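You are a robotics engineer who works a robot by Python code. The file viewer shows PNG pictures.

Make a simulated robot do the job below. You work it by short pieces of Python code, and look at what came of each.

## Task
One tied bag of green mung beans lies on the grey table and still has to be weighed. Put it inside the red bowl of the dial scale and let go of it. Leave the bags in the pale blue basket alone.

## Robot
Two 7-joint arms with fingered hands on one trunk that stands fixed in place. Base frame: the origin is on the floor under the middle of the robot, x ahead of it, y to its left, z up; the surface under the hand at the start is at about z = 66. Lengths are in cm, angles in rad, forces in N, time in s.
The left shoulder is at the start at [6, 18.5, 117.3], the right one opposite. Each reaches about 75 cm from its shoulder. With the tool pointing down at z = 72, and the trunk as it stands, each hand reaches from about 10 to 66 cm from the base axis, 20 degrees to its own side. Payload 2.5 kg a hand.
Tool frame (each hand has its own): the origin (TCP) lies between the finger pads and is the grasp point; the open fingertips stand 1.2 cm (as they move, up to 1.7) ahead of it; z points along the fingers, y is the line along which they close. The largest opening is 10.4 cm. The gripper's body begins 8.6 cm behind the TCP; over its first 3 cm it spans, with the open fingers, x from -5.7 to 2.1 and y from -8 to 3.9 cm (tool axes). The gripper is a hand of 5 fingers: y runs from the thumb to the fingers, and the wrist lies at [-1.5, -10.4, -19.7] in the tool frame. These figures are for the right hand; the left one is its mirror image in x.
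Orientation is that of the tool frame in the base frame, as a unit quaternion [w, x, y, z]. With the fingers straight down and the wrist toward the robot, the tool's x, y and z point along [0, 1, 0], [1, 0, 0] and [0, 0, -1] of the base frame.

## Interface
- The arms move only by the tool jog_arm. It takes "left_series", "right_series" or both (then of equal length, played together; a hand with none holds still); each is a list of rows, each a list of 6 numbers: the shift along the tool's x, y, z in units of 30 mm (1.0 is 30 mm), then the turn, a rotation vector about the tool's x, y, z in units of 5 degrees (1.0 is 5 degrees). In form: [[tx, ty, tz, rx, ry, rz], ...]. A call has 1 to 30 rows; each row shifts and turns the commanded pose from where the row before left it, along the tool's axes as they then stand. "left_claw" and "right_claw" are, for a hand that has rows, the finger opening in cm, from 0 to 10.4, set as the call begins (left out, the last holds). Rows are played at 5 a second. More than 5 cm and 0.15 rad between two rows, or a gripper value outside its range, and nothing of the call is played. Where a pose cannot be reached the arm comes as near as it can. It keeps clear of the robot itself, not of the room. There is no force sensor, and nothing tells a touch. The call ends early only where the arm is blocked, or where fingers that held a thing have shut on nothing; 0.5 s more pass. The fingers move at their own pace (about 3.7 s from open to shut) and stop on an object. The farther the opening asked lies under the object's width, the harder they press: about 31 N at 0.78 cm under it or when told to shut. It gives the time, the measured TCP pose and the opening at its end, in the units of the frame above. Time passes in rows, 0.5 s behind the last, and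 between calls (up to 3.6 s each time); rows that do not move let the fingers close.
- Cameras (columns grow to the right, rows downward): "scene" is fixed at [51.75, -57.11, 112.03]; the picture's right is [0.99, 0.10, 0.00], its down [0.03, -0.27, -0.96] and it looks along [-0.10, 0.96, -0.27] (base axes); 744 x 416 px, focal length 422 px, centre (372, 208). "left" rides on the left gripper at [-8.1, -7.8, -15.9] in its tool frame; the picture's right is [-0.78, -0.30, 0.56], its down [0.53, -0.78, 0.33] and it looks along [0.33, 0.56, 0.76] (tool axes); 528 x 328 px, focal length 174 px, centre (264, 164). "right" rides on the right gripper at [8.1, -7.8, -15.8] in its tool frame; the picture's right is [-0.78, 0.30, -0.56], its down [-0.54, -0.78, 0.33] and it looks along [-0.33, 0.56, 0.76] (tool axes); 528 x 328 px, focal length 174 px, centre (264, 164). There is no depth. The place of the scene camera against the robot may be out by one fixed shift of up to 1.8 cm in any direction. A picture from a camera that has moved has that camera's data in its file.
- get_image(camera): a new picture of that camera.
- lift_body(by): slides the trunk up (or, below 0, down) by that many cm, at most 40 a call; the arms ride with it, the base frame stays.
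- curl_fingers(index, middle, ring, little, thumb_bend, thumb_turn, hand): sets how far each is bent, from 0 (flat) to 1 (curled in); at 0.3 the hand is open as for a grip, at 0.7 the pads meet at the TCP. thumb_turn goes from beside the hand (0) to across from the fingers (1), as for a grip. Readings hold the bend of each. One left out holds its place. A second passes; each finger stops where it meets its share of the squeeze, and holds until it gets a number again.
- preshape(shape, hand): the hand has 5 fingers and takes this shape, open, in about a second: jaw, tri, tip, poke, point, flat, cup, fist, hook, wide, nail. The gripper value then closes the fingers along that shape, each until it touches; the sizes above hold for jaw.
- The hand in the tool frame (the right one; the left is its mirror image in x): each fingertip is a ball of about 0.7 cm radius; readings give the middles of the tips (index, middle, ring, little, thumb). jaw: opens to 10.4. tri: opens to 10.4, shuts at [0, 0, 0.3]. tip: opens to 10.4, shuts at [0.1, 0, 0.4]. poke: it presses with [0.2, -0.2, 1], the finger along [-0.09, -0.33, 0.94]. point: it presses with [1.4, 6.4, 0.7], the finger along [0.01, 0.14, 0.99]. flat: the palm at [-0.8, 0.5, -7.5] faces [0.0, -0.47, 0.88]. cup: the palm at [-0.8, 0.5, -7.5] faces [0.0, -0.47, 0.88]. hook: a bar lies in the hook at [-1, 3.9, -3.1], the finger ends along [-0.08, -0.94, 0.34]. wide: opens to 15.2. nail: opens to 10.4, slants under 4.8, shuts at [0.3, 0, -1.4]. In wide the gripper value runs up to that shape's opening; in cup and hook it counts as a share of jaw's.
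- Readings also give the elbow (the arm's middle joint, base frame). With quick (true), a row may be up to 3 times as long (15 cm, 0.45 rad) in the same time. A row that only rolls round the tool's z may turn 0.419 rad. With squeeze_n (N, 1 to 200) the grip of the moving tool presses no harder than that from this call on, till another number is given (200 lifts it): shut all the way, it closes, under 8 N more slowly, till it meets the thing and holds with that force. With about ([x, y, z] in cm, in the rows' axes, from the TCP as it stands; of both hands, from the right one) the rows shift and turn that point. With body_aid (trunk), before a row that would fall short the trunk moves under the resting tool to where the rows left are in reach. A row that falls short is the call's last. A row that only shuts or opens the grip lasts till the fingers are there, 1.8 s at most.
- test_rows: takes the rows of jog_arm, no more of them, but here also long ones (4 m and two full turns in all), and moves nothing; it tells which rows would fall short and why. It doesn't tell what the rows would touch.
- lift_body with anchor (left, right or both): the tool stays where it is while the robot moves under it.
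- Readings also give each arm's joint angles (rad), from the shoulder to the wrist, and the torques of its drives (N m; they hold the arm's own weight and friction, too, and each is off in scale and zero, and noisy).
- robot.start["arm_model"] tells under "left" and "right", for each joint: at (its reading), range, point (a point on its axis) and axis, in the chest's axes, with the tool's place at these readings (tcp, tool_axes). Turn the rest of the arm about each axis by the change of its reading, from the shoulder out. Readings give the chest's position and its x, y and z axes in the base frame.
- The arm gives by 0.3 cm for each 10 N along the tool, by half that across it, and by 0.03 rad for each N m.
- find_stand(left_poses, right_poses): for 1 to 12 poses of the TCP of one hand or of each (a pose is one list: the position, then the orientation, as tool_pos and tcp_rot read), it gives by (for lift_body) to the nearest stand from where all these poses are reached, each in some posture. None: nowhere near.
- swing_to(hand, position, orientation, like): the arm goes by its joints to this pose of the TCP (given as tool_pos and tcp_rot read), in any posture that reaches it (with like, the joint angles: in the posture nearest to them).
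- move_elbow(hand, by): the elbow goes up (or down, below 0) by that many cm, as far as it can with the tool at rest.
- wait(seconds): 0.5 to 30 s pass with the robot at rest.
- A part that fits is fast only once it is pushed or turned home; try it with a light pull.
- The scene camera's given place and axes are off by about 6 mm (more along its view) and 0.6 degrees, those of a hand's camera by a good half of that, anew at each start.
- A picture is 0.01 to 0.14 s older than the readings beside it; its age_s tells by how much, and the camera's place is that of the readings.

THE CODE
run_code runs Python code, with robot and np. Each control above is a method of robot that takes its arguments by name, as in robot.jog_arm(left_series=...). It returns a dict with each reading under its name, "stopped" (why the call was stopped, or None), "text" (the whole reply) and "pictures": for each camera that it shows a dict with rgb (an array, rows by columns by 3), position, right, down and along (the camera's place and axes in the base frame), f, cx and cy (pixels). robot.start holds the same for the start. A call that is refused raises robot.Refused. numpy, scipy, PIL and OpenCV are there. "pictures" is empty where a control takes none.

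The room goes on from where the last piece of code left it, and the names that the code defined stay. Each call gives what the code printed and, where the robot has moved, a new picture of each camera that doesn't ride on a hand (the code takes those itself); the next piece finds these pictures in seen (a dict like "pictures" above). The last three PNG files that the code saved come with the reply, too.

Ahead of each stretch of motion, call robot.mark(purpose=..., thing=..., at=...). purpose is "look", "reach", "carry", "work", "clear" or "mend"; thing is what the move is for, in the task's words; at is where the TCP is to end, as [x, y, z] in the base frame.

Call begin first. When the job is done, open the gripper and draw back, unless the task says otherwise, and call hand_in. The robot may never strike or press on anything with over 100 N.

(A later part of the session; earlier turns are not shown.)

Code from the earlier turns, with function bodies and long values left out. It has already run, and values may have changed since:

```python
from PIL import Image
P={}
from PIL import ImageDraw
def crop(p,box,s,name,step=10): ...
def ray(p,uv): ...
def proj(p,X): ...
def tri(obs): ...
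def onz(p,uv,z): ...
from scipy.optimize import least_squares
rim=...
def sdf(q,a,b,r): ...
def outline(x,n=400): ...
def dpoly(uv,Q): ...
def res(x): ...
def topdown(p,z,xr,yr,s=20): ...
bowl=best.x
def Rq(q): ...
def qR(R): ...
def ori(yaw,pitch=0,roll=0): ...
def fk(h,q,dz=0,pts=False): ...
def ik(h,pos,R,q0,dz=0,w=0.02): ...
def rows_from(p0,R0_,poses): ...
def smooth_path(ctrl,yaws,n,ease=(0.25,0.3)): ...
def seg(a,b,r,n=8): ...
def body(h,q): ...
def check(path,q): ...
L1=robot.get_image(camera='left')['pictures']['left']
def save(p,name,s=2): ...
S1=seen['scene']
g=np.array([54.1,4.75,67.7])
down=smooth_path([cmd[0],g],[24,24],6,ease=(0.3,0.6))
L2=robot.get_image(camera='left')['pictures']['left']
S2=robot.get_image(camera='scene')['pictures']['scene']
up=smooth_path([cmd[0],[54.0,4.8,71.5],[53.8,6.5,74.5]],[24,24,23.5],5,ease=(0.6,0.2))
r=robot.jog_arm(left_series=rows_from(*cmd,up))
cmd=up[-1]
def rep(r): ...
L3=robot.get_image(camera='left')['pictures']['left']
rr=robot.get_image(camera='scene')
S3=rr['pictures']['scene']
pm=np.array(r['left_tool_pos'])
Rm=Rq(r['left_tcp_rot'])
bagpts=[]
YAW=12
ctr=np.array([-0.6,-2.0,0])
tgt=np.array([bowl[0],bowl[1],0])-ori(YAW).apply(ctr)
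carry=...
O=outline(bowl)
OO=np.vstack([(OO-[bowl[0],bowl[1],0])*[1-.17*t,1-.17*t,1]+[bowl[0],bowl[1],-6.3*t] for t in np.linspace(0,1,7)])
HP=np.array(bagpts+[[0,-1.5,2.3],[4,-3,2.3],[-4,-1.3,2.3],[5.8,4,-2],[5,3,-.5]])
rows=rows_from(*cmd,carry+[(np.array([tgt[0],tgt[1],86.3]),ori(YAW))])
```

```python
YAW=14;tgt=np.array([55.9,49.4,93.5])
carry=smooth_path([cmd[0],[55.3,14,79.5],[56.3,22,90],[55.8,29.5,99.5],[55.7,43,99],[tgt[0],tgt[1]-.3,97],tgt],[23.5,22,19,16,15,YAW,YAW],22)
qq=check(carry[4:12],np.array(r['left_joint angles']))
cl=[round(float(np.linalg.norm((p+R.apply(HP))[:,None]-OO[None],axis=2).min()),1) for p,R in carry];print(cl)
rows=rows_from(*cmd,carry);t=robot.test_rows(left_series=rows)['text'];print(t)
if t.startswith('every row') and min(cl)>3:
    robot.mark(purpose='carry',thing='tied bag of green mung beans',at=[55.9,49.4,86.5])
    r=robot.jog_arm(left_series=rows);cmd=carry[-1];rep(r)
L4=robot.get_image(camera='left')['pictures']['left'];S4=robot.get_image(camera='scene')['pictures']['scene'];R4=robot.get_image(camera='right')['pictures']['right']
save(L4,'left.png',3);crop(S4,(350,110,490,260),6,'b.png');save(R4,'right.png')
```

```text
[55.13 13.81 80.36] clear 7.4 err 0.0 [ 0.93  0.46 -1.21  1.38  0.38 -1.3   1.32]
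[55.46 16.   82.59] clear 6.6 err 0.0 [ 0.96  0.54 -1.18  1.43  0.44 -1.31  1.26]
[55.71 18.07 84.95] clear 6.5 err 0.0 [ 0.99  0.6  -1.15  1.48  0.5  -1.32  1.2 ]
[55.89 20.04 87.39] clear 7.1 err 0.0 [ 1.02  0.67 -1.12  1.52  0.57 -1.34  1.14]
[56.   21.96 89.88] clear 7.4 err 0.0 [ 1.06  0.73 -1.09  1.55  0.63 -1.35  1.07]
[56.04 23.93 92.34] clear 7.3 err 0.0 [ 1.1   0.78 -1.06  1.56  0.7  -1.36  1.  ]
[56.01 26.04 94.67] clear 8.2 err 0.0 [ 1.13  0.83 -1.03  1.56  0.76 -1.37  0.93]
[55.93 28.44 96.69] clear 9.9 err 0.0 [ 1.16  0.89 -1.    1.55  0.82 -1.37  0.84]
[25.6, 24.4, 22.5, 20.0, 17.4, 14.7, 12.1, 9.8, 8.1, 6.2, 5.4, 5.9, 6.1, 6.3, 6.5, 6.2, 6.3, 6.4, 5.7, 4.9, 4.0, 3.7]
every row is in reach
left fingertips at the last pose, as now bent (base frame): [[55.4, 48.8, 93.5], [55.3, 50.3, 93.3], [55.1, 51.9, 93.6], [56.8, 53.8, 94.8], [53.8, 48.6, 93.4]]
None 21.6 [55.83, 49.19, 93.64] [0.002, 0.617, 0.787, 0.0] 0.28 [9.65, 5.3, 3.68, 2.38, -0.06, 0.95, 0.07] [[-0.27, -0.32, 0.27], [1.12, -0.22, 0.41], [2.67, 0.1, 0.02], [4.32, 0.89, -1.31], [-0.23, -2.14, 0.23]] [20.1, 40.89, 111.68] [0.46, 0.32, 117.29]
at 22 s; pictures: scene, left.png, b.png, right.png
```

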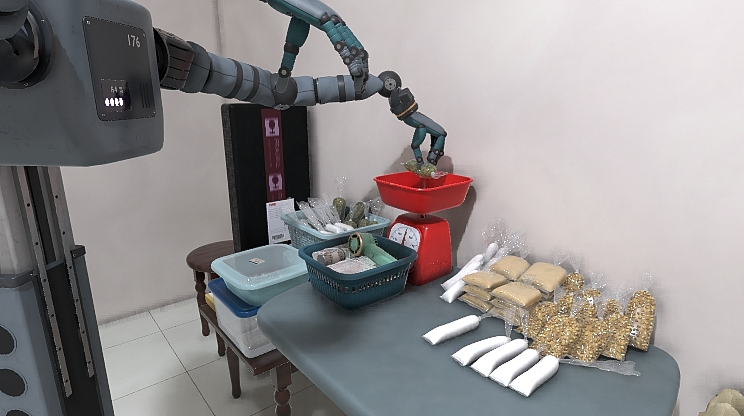

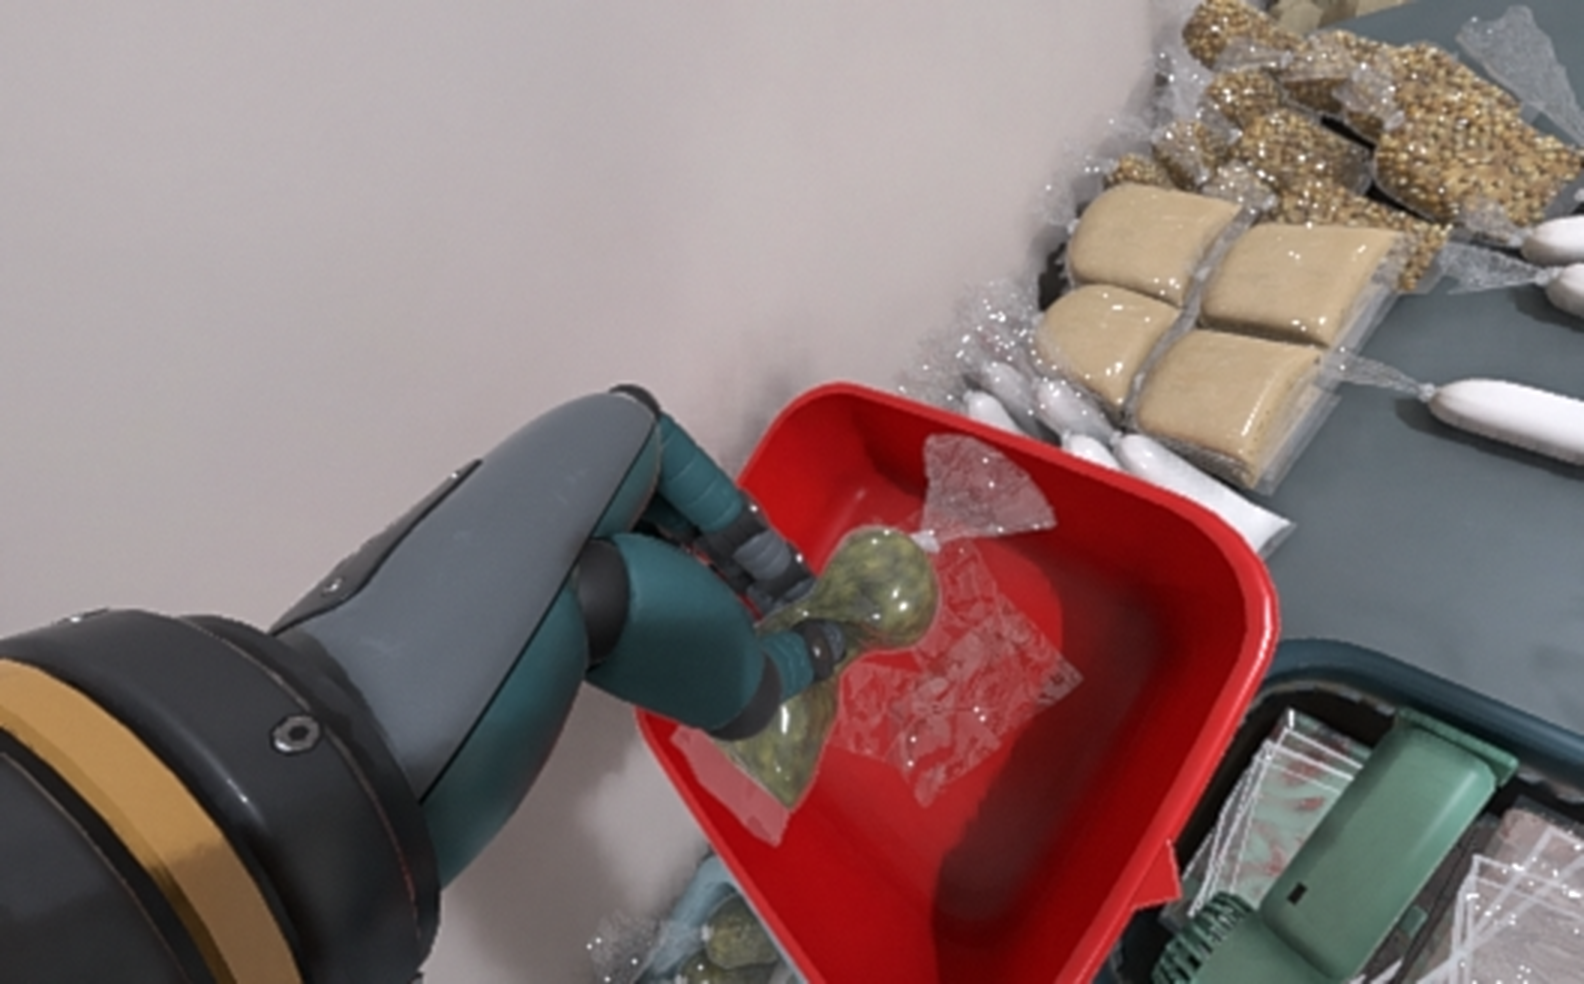

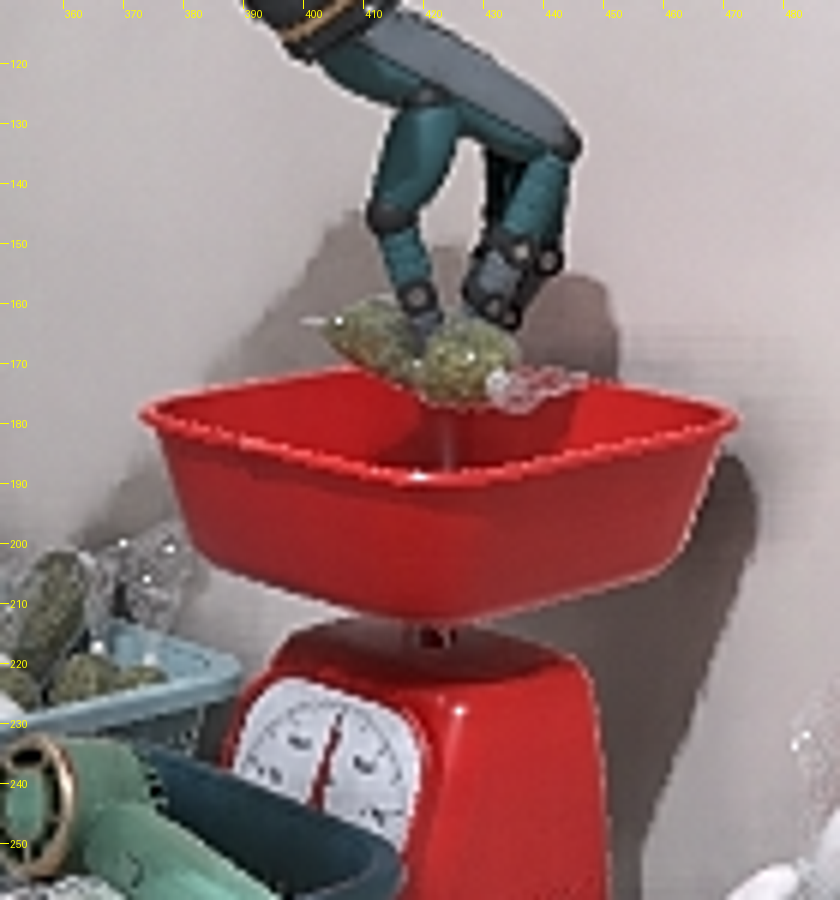

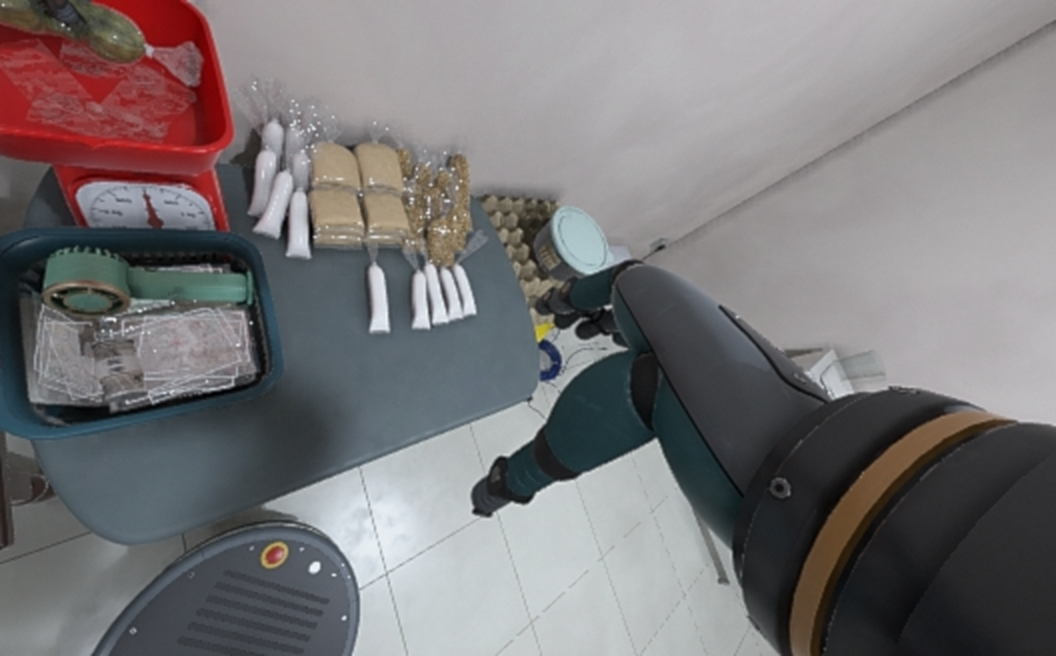

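```python
P['L4']=L4
rim['L4']=[(u/3-.33,v/3-.33) for u,v in [(737,478),(775,420),(805,390),(838,381),(900,392),(1020,432),(1140,478),(1220,513),(1265,563),(1280,620),(1265,675),(1215,780),(1120,935),(1095,980),(805,980),(720,860),(660,770),(637,720)]]
s=least_squares(res,bowl,bounds=([40,30,85,-1.4,6,6,1],[70,60,96,-.2,15,15,5]));bowl2=s.x;print(bowl2,np.array(res(bowl2)))
print('film corner',tri([(R4,(12.5,59)),(L4,(925/3,806/3))]),tri([(R4,(81,71)),(L4,(1082/3,679/3))]),tri([(R4,(48,73.5)),(L4,(1180/3,897/3))]))
pm=np.array(r['left_tool_pos']);Rm=Rq(r['left_tcp_rot'])
ims=[]
for z in [bowl2[2],84.2]:
    im=topdown(L4,z,(38,72),(32,66),20);d=ImageDraw.Draw(im);d.line([((66-y)*20,(72-x)*20) for x,y,_ in outline(bowl2)],fill='cyan')
    for col,pts in [('lime',bagpts),('white',[[-.6,4.6,0],[1.1,4.6,0],[2.7,4.6,0],[4.3,4.5,0],[0,-4.7,0],[0,0,0],[5.3,6.2,0]])]:
        for x,y,_ in pm+Rm.apply(pts):
            u=(66-y)*20;v=(72-x)*20;d.ellipse([u-8,v-8,u+8,v+8],outline=col)
    ims.append(np.array(im))
Image.fromarray(np.hstack(ims)).save('a.png')
```

```text
[54.04 48.59 90.69 -0.79  9.96 10.5   4.43] [1.93 1.37 1.24 1.96 1.41 1.31 0.42 1.21 1.1  2.12 2.07 2.52 0.59 1.16
 0.98 0.22 0.03 0.88 0.95 0.36 0.05 0.01 0.1  0.54 0.63 0.65 2.04 2.14
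 0.88 1.27 0.93 0.15 1.18 2.01 3.21 3.74 3.76 0.58 1.07 0.11 0.74 0.2
 0.16 2.02 0.46 0.51 0.25 1.32 1.88 1.04 1.54 0.31 0.87 0.71 0.23]
film corner (array([48.15, 48.59, 86.12]), [array([-2.9, -0.9]), array([ 1.7, -1.8])]) (array([52.12, 41.1 , 87.83]), [array([-5.1, -0.4]), array([ 3. , -6.1])]) (array([46.57, 40.39, 91.66]), [array([-4.1, -0.8]), array([ 3.1, -5.1])])
at 22 s; pictures: a.png
```

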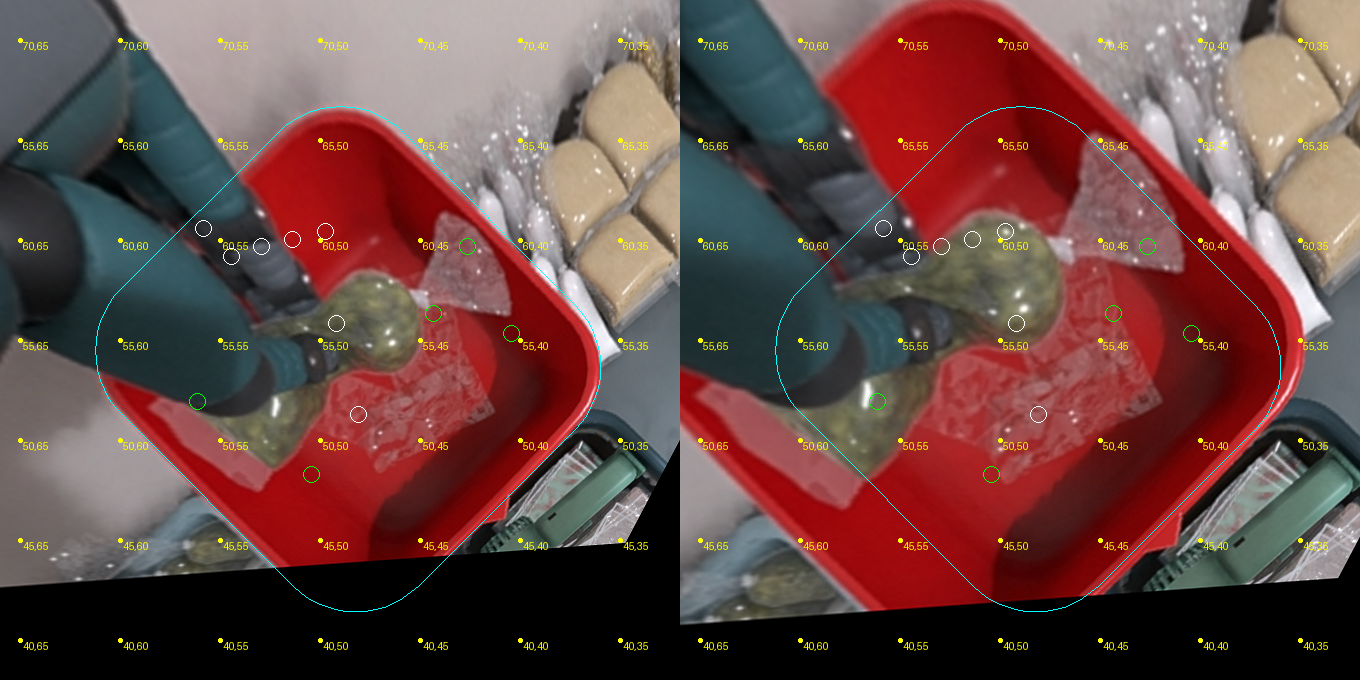

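```python
tgt=np.array([54.4,48.7,86.5])
low=smooth_path([cmd[0],[54.5,48.75,90.3],tgt],[YAW]*3,7,ease=(0.3,0.6))
robot.mark(purpose='carry',thing='tied bag of green mung beans',at=tgt.tolist())
r=robot.jog_arm(left_series=rows_from(*cmd,low));cmd=low[-1];rep(r)
L5=robot.get_image(camera='left')['pictures']['left'];R5=robot.get_image(camera='right')['pictures']['right']
if r['stopped'] is None:
    robot.mark(purpose='clear',thing='tied bag of green mung beans',at=tgt.tolist())
    r=robot.jog_arm(left_series=[[0]*6],left_claw=7.0);rep(r)
L6=robot.get_image(camera='left')['pictures']['left'];R6=robot.get_image(camera='right')['pictures']['right']
Image.fromarray(np.hstack([np.array(crop(p,(180,70,480,328),3,'t.png',50)) for p in (L5,L6)])).save('a.png')
Image.fromarray(np.hstack([np.array(crop(p,(0,0,140,125),4,'t.png',50)) for p in (R4,R5,R6)])).save('b.png')
import os;os.remove('t.png')
```

```text
None 23.8 [54.31, 48.57, 86.6] [0.002, 0.617, 0.787, 0.001] 0.24 [8.67, 5.68, 3.41, 1.21, -0.04, 0.62, -0.07] [[-0.3, -0.41, 0.07], [1.12, -0.21, 0.37], [2.67, 0.1, 0.02], [4.32, 0.89, -1.31], [0.03, -1.94, 0.21]] [18.69, 40.89, 109.38] [0.42, 0.3, 117.3]
None 25.1 [54.28, 48.5, 86.6] [0.002, 0.617, 0.787, 0.0] 6.91 [8.72, 6.55, 3.74, 1.6, -0.01, 0.98, -0.02] [[-0.61, 4.2, 0.41], [1.11, 4.17, 0.46], [2.83, 4.2, 0.07], [4.35, 4.45, -1.32], [0.0, -4.33, 0.27]] [18.69, 40.89, 109.38] [0.43, 0.3, 117.29]
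at 25 s; pictures: scene, a.png, b.png
```

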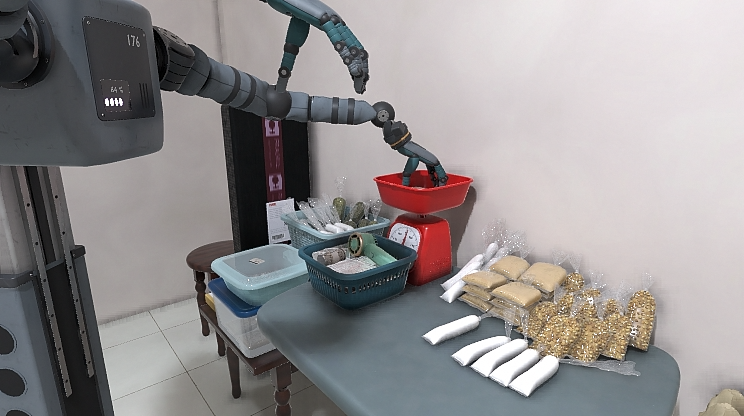

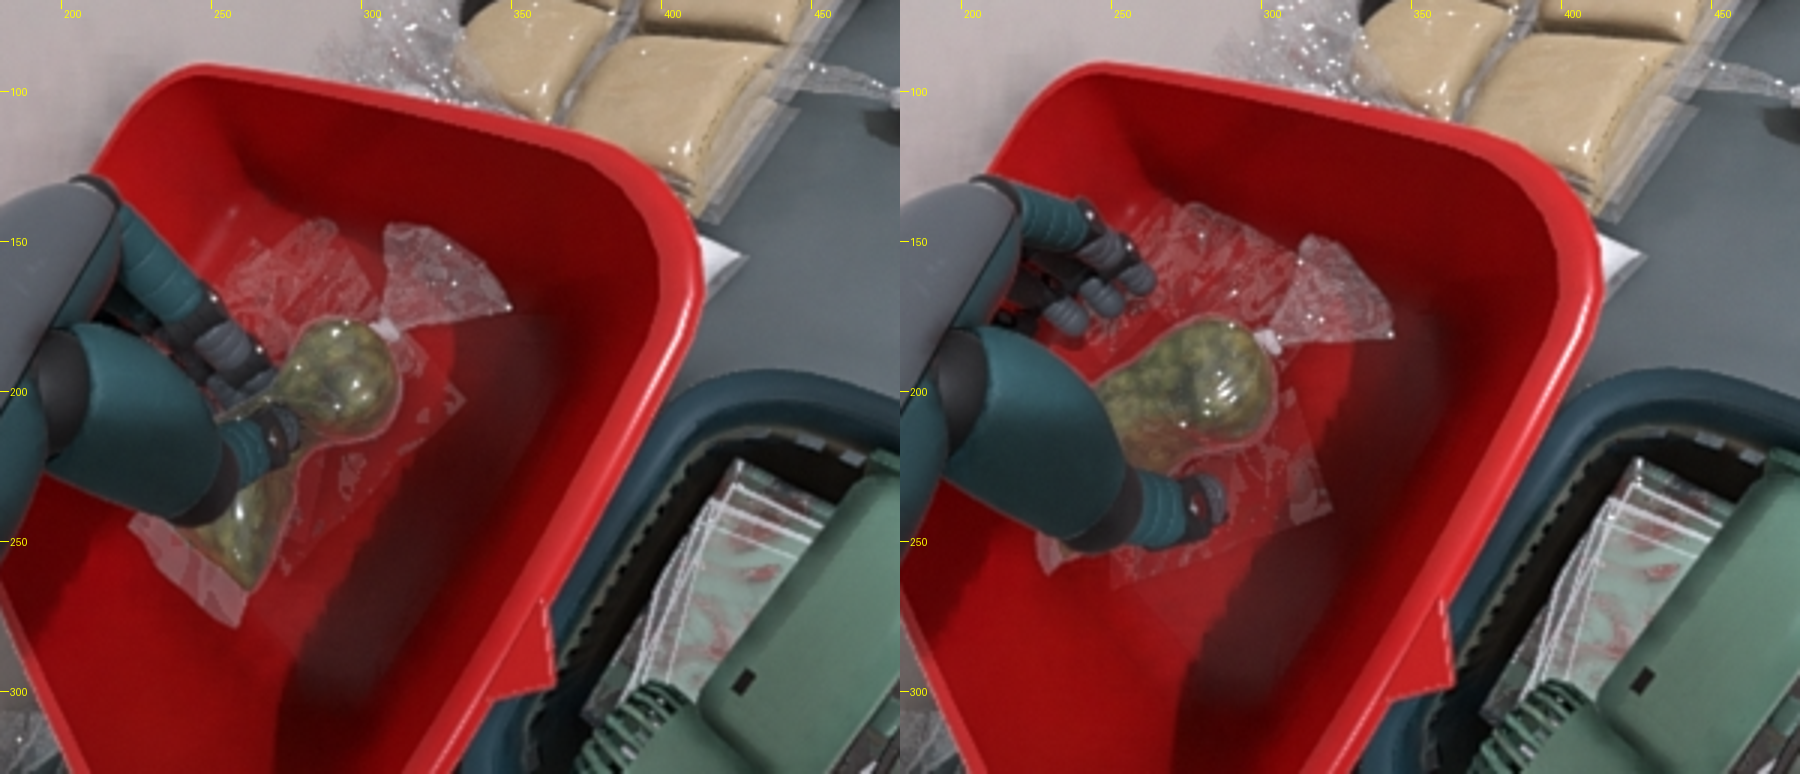

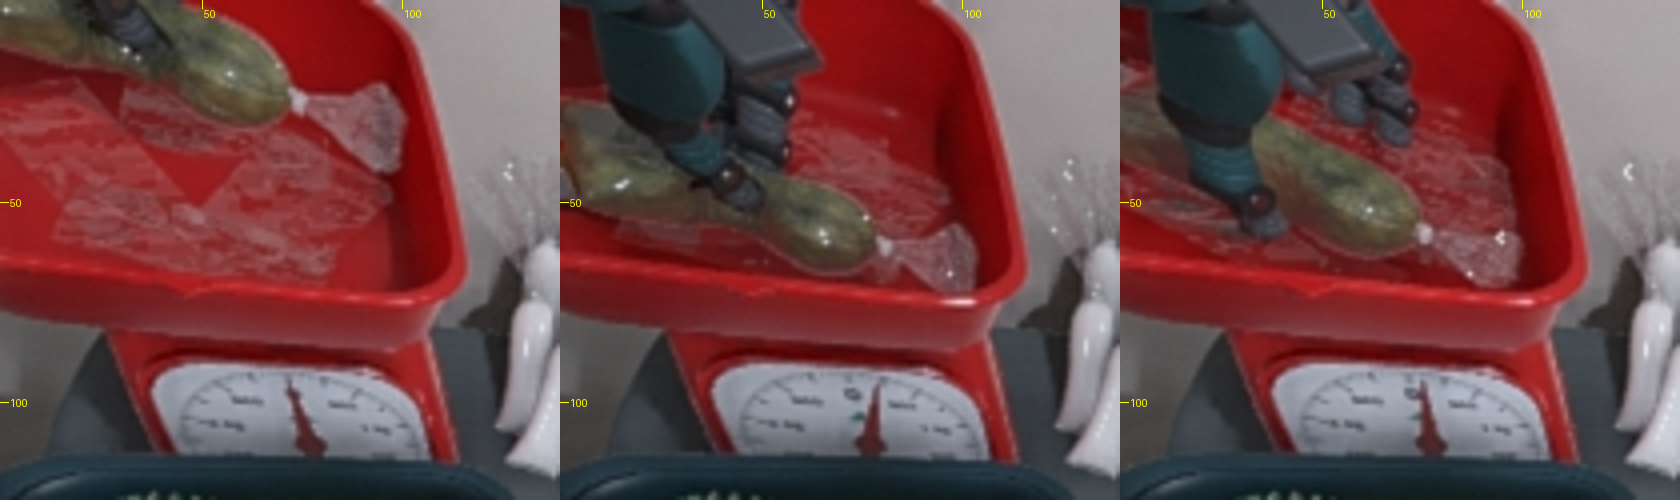

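```python
end=np.array([45,42.5,104.])
back=smooth_path([cmd[0],[54.4,48.7,94],[53.5,48,100],end],[YAW,YAW,YAW,YAW],10,ease=(0.35,0.35))
rows=rows_from(*cmd,back);t=robot.test_rows(left_series=rows)['text'];print(t)
if t.startswith('every row'):
    robot.mark(purpose='clear',thing='tied bag of green mung beans',at=end.tolist())
    r=robot.jog_arm(left_series=rows);cmd=back[-1];rep(r)
L7=robot.get_image(camera='left')['pictures']['left'];R7=robot.get_image(camera='right')['pictures']['right'];S7=robot.get_image(camera='scene')['pictures']['scene']
save(L7,'left.png',3);save(R7,'right.png')
Image.fromarray(np.vstack([np.array(Image.fromarray(p['rgb']).crop((180,140,700,416)).resize((1300,690),Image.LANCZOS)) for p in (P['scene'],S7)])).save('a.png')
```

```text
every row is in reach
left fingertips at the last pose, as now bent (base frame): [[49.1, 42.8, 103.7], [48.7, 44.4, 103.7], [48.3, 46.1, 104.1], [48.1, 47.6, 105.4], [40.7, 41.3, 103.8]]
None 32.2 [44.84, 42.36, 104.0] [0.002, 0.617, 0.787, 0.0] 6.99 [5.32, 5.29, 4.56, -0.18, -0.22, 0.96, -0.01] [[-0.61, 4.2, 0.41], [1.11, 4.17, 0.46], [2.78, 4.32, 0.02], [4.35, 4.45, -1.32], [0.0, -4.33, 0.27]] [9.94, 45.38, 116.91] [0.42, 0.21, 117.14]
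at 33 s; pictures: scene, left.png, right.png, a.png
```

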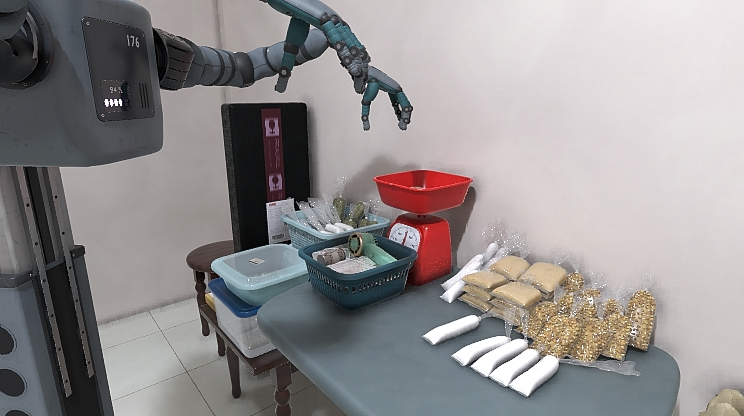

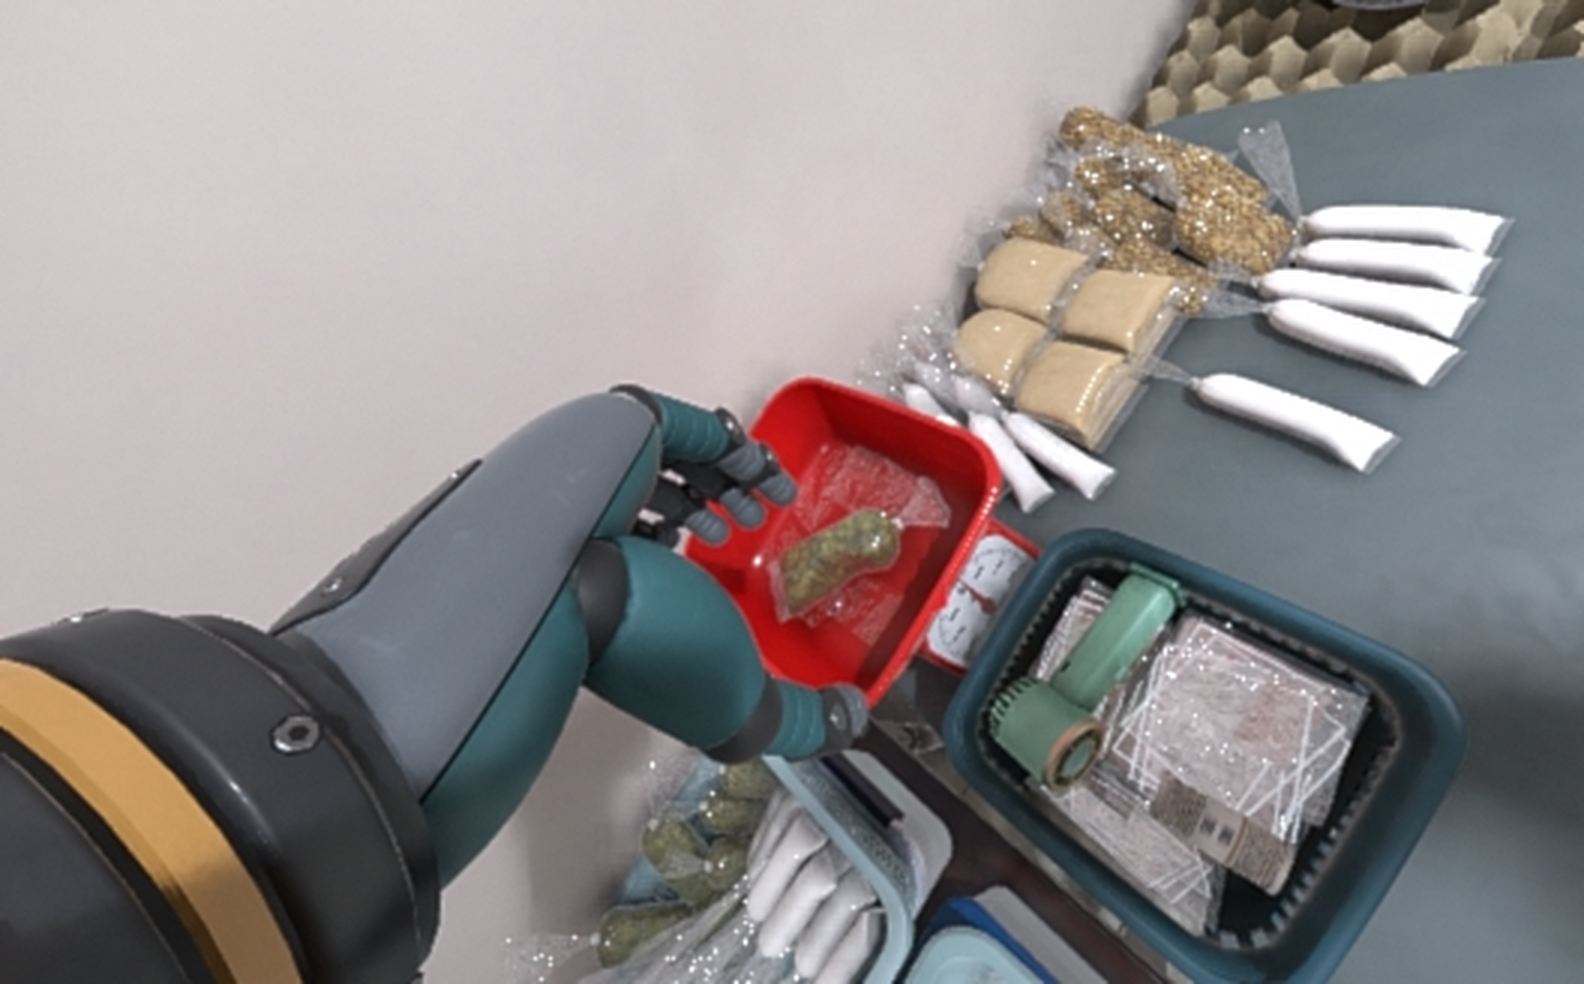

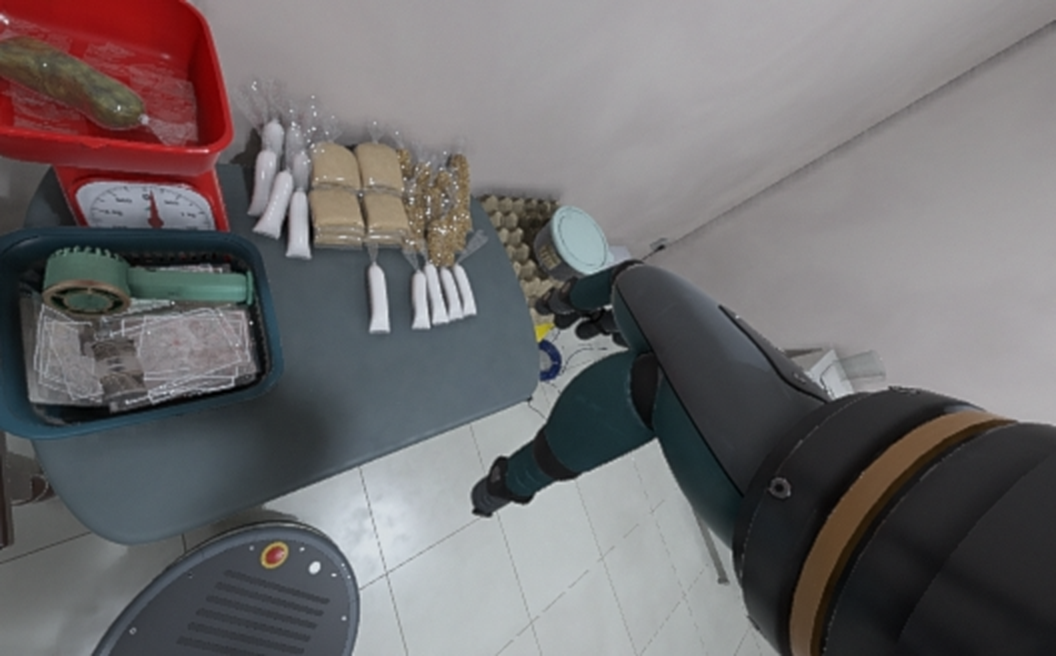

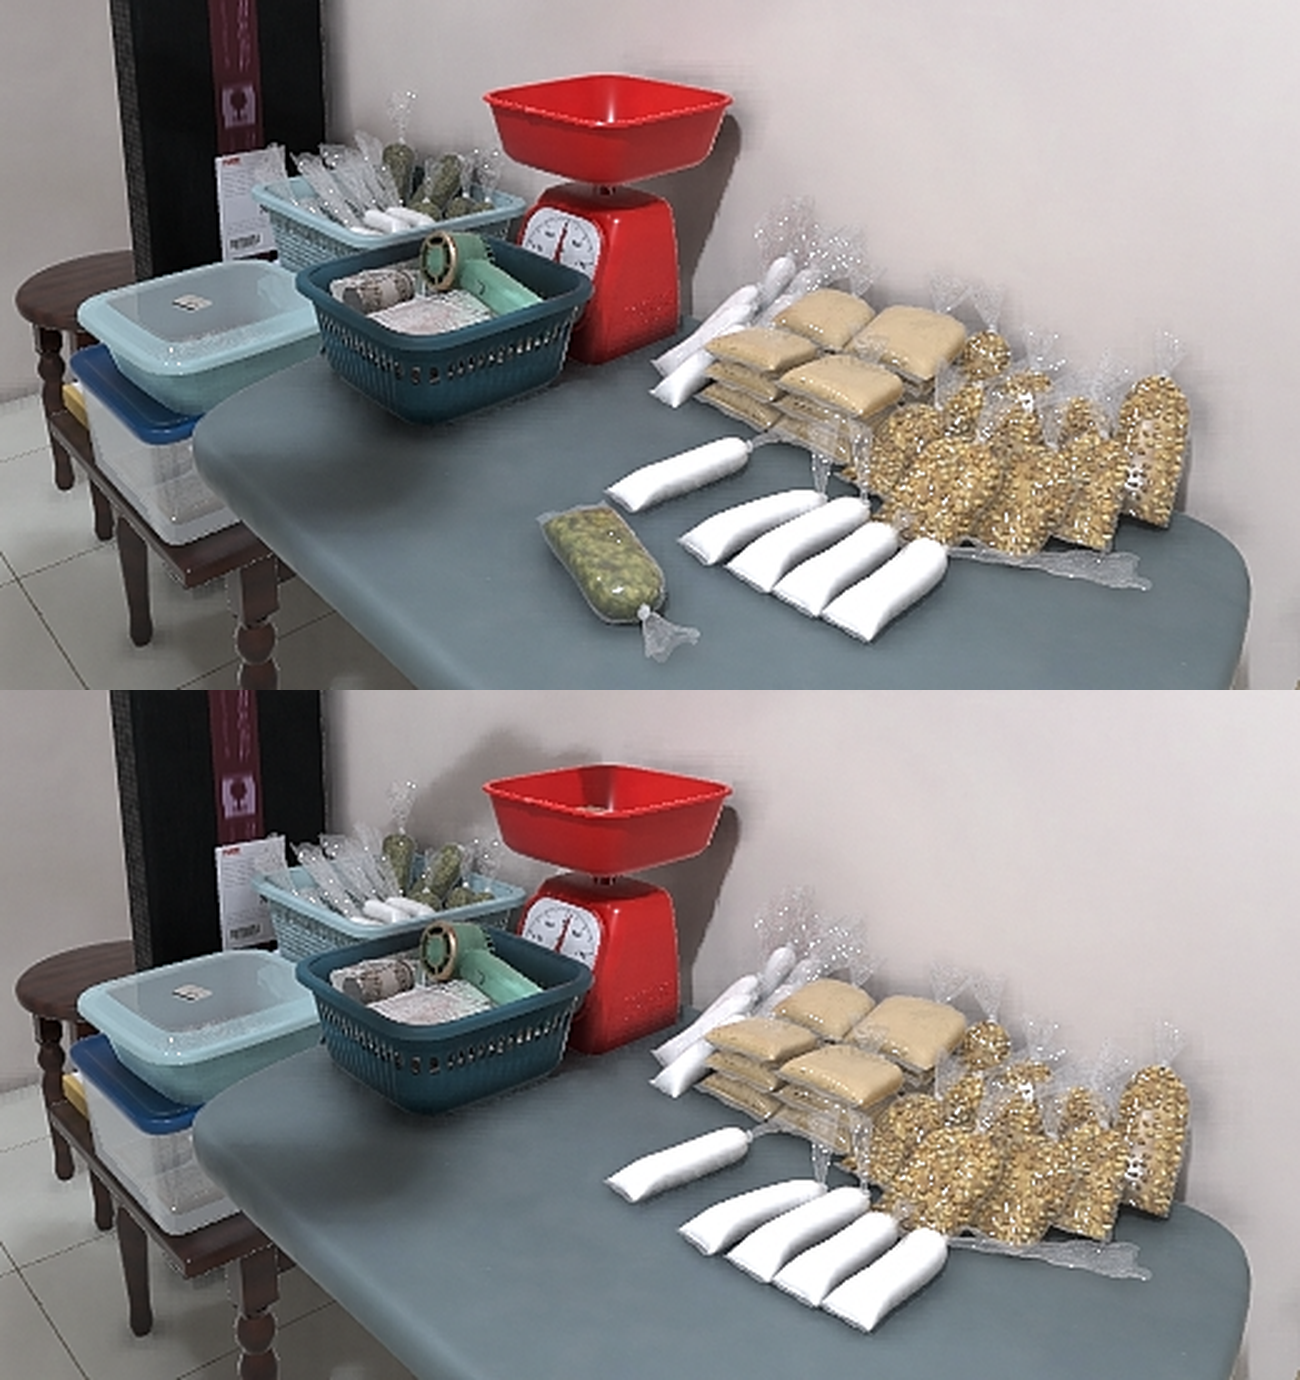

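Request:
hand_in()

```text
Handed in.
```

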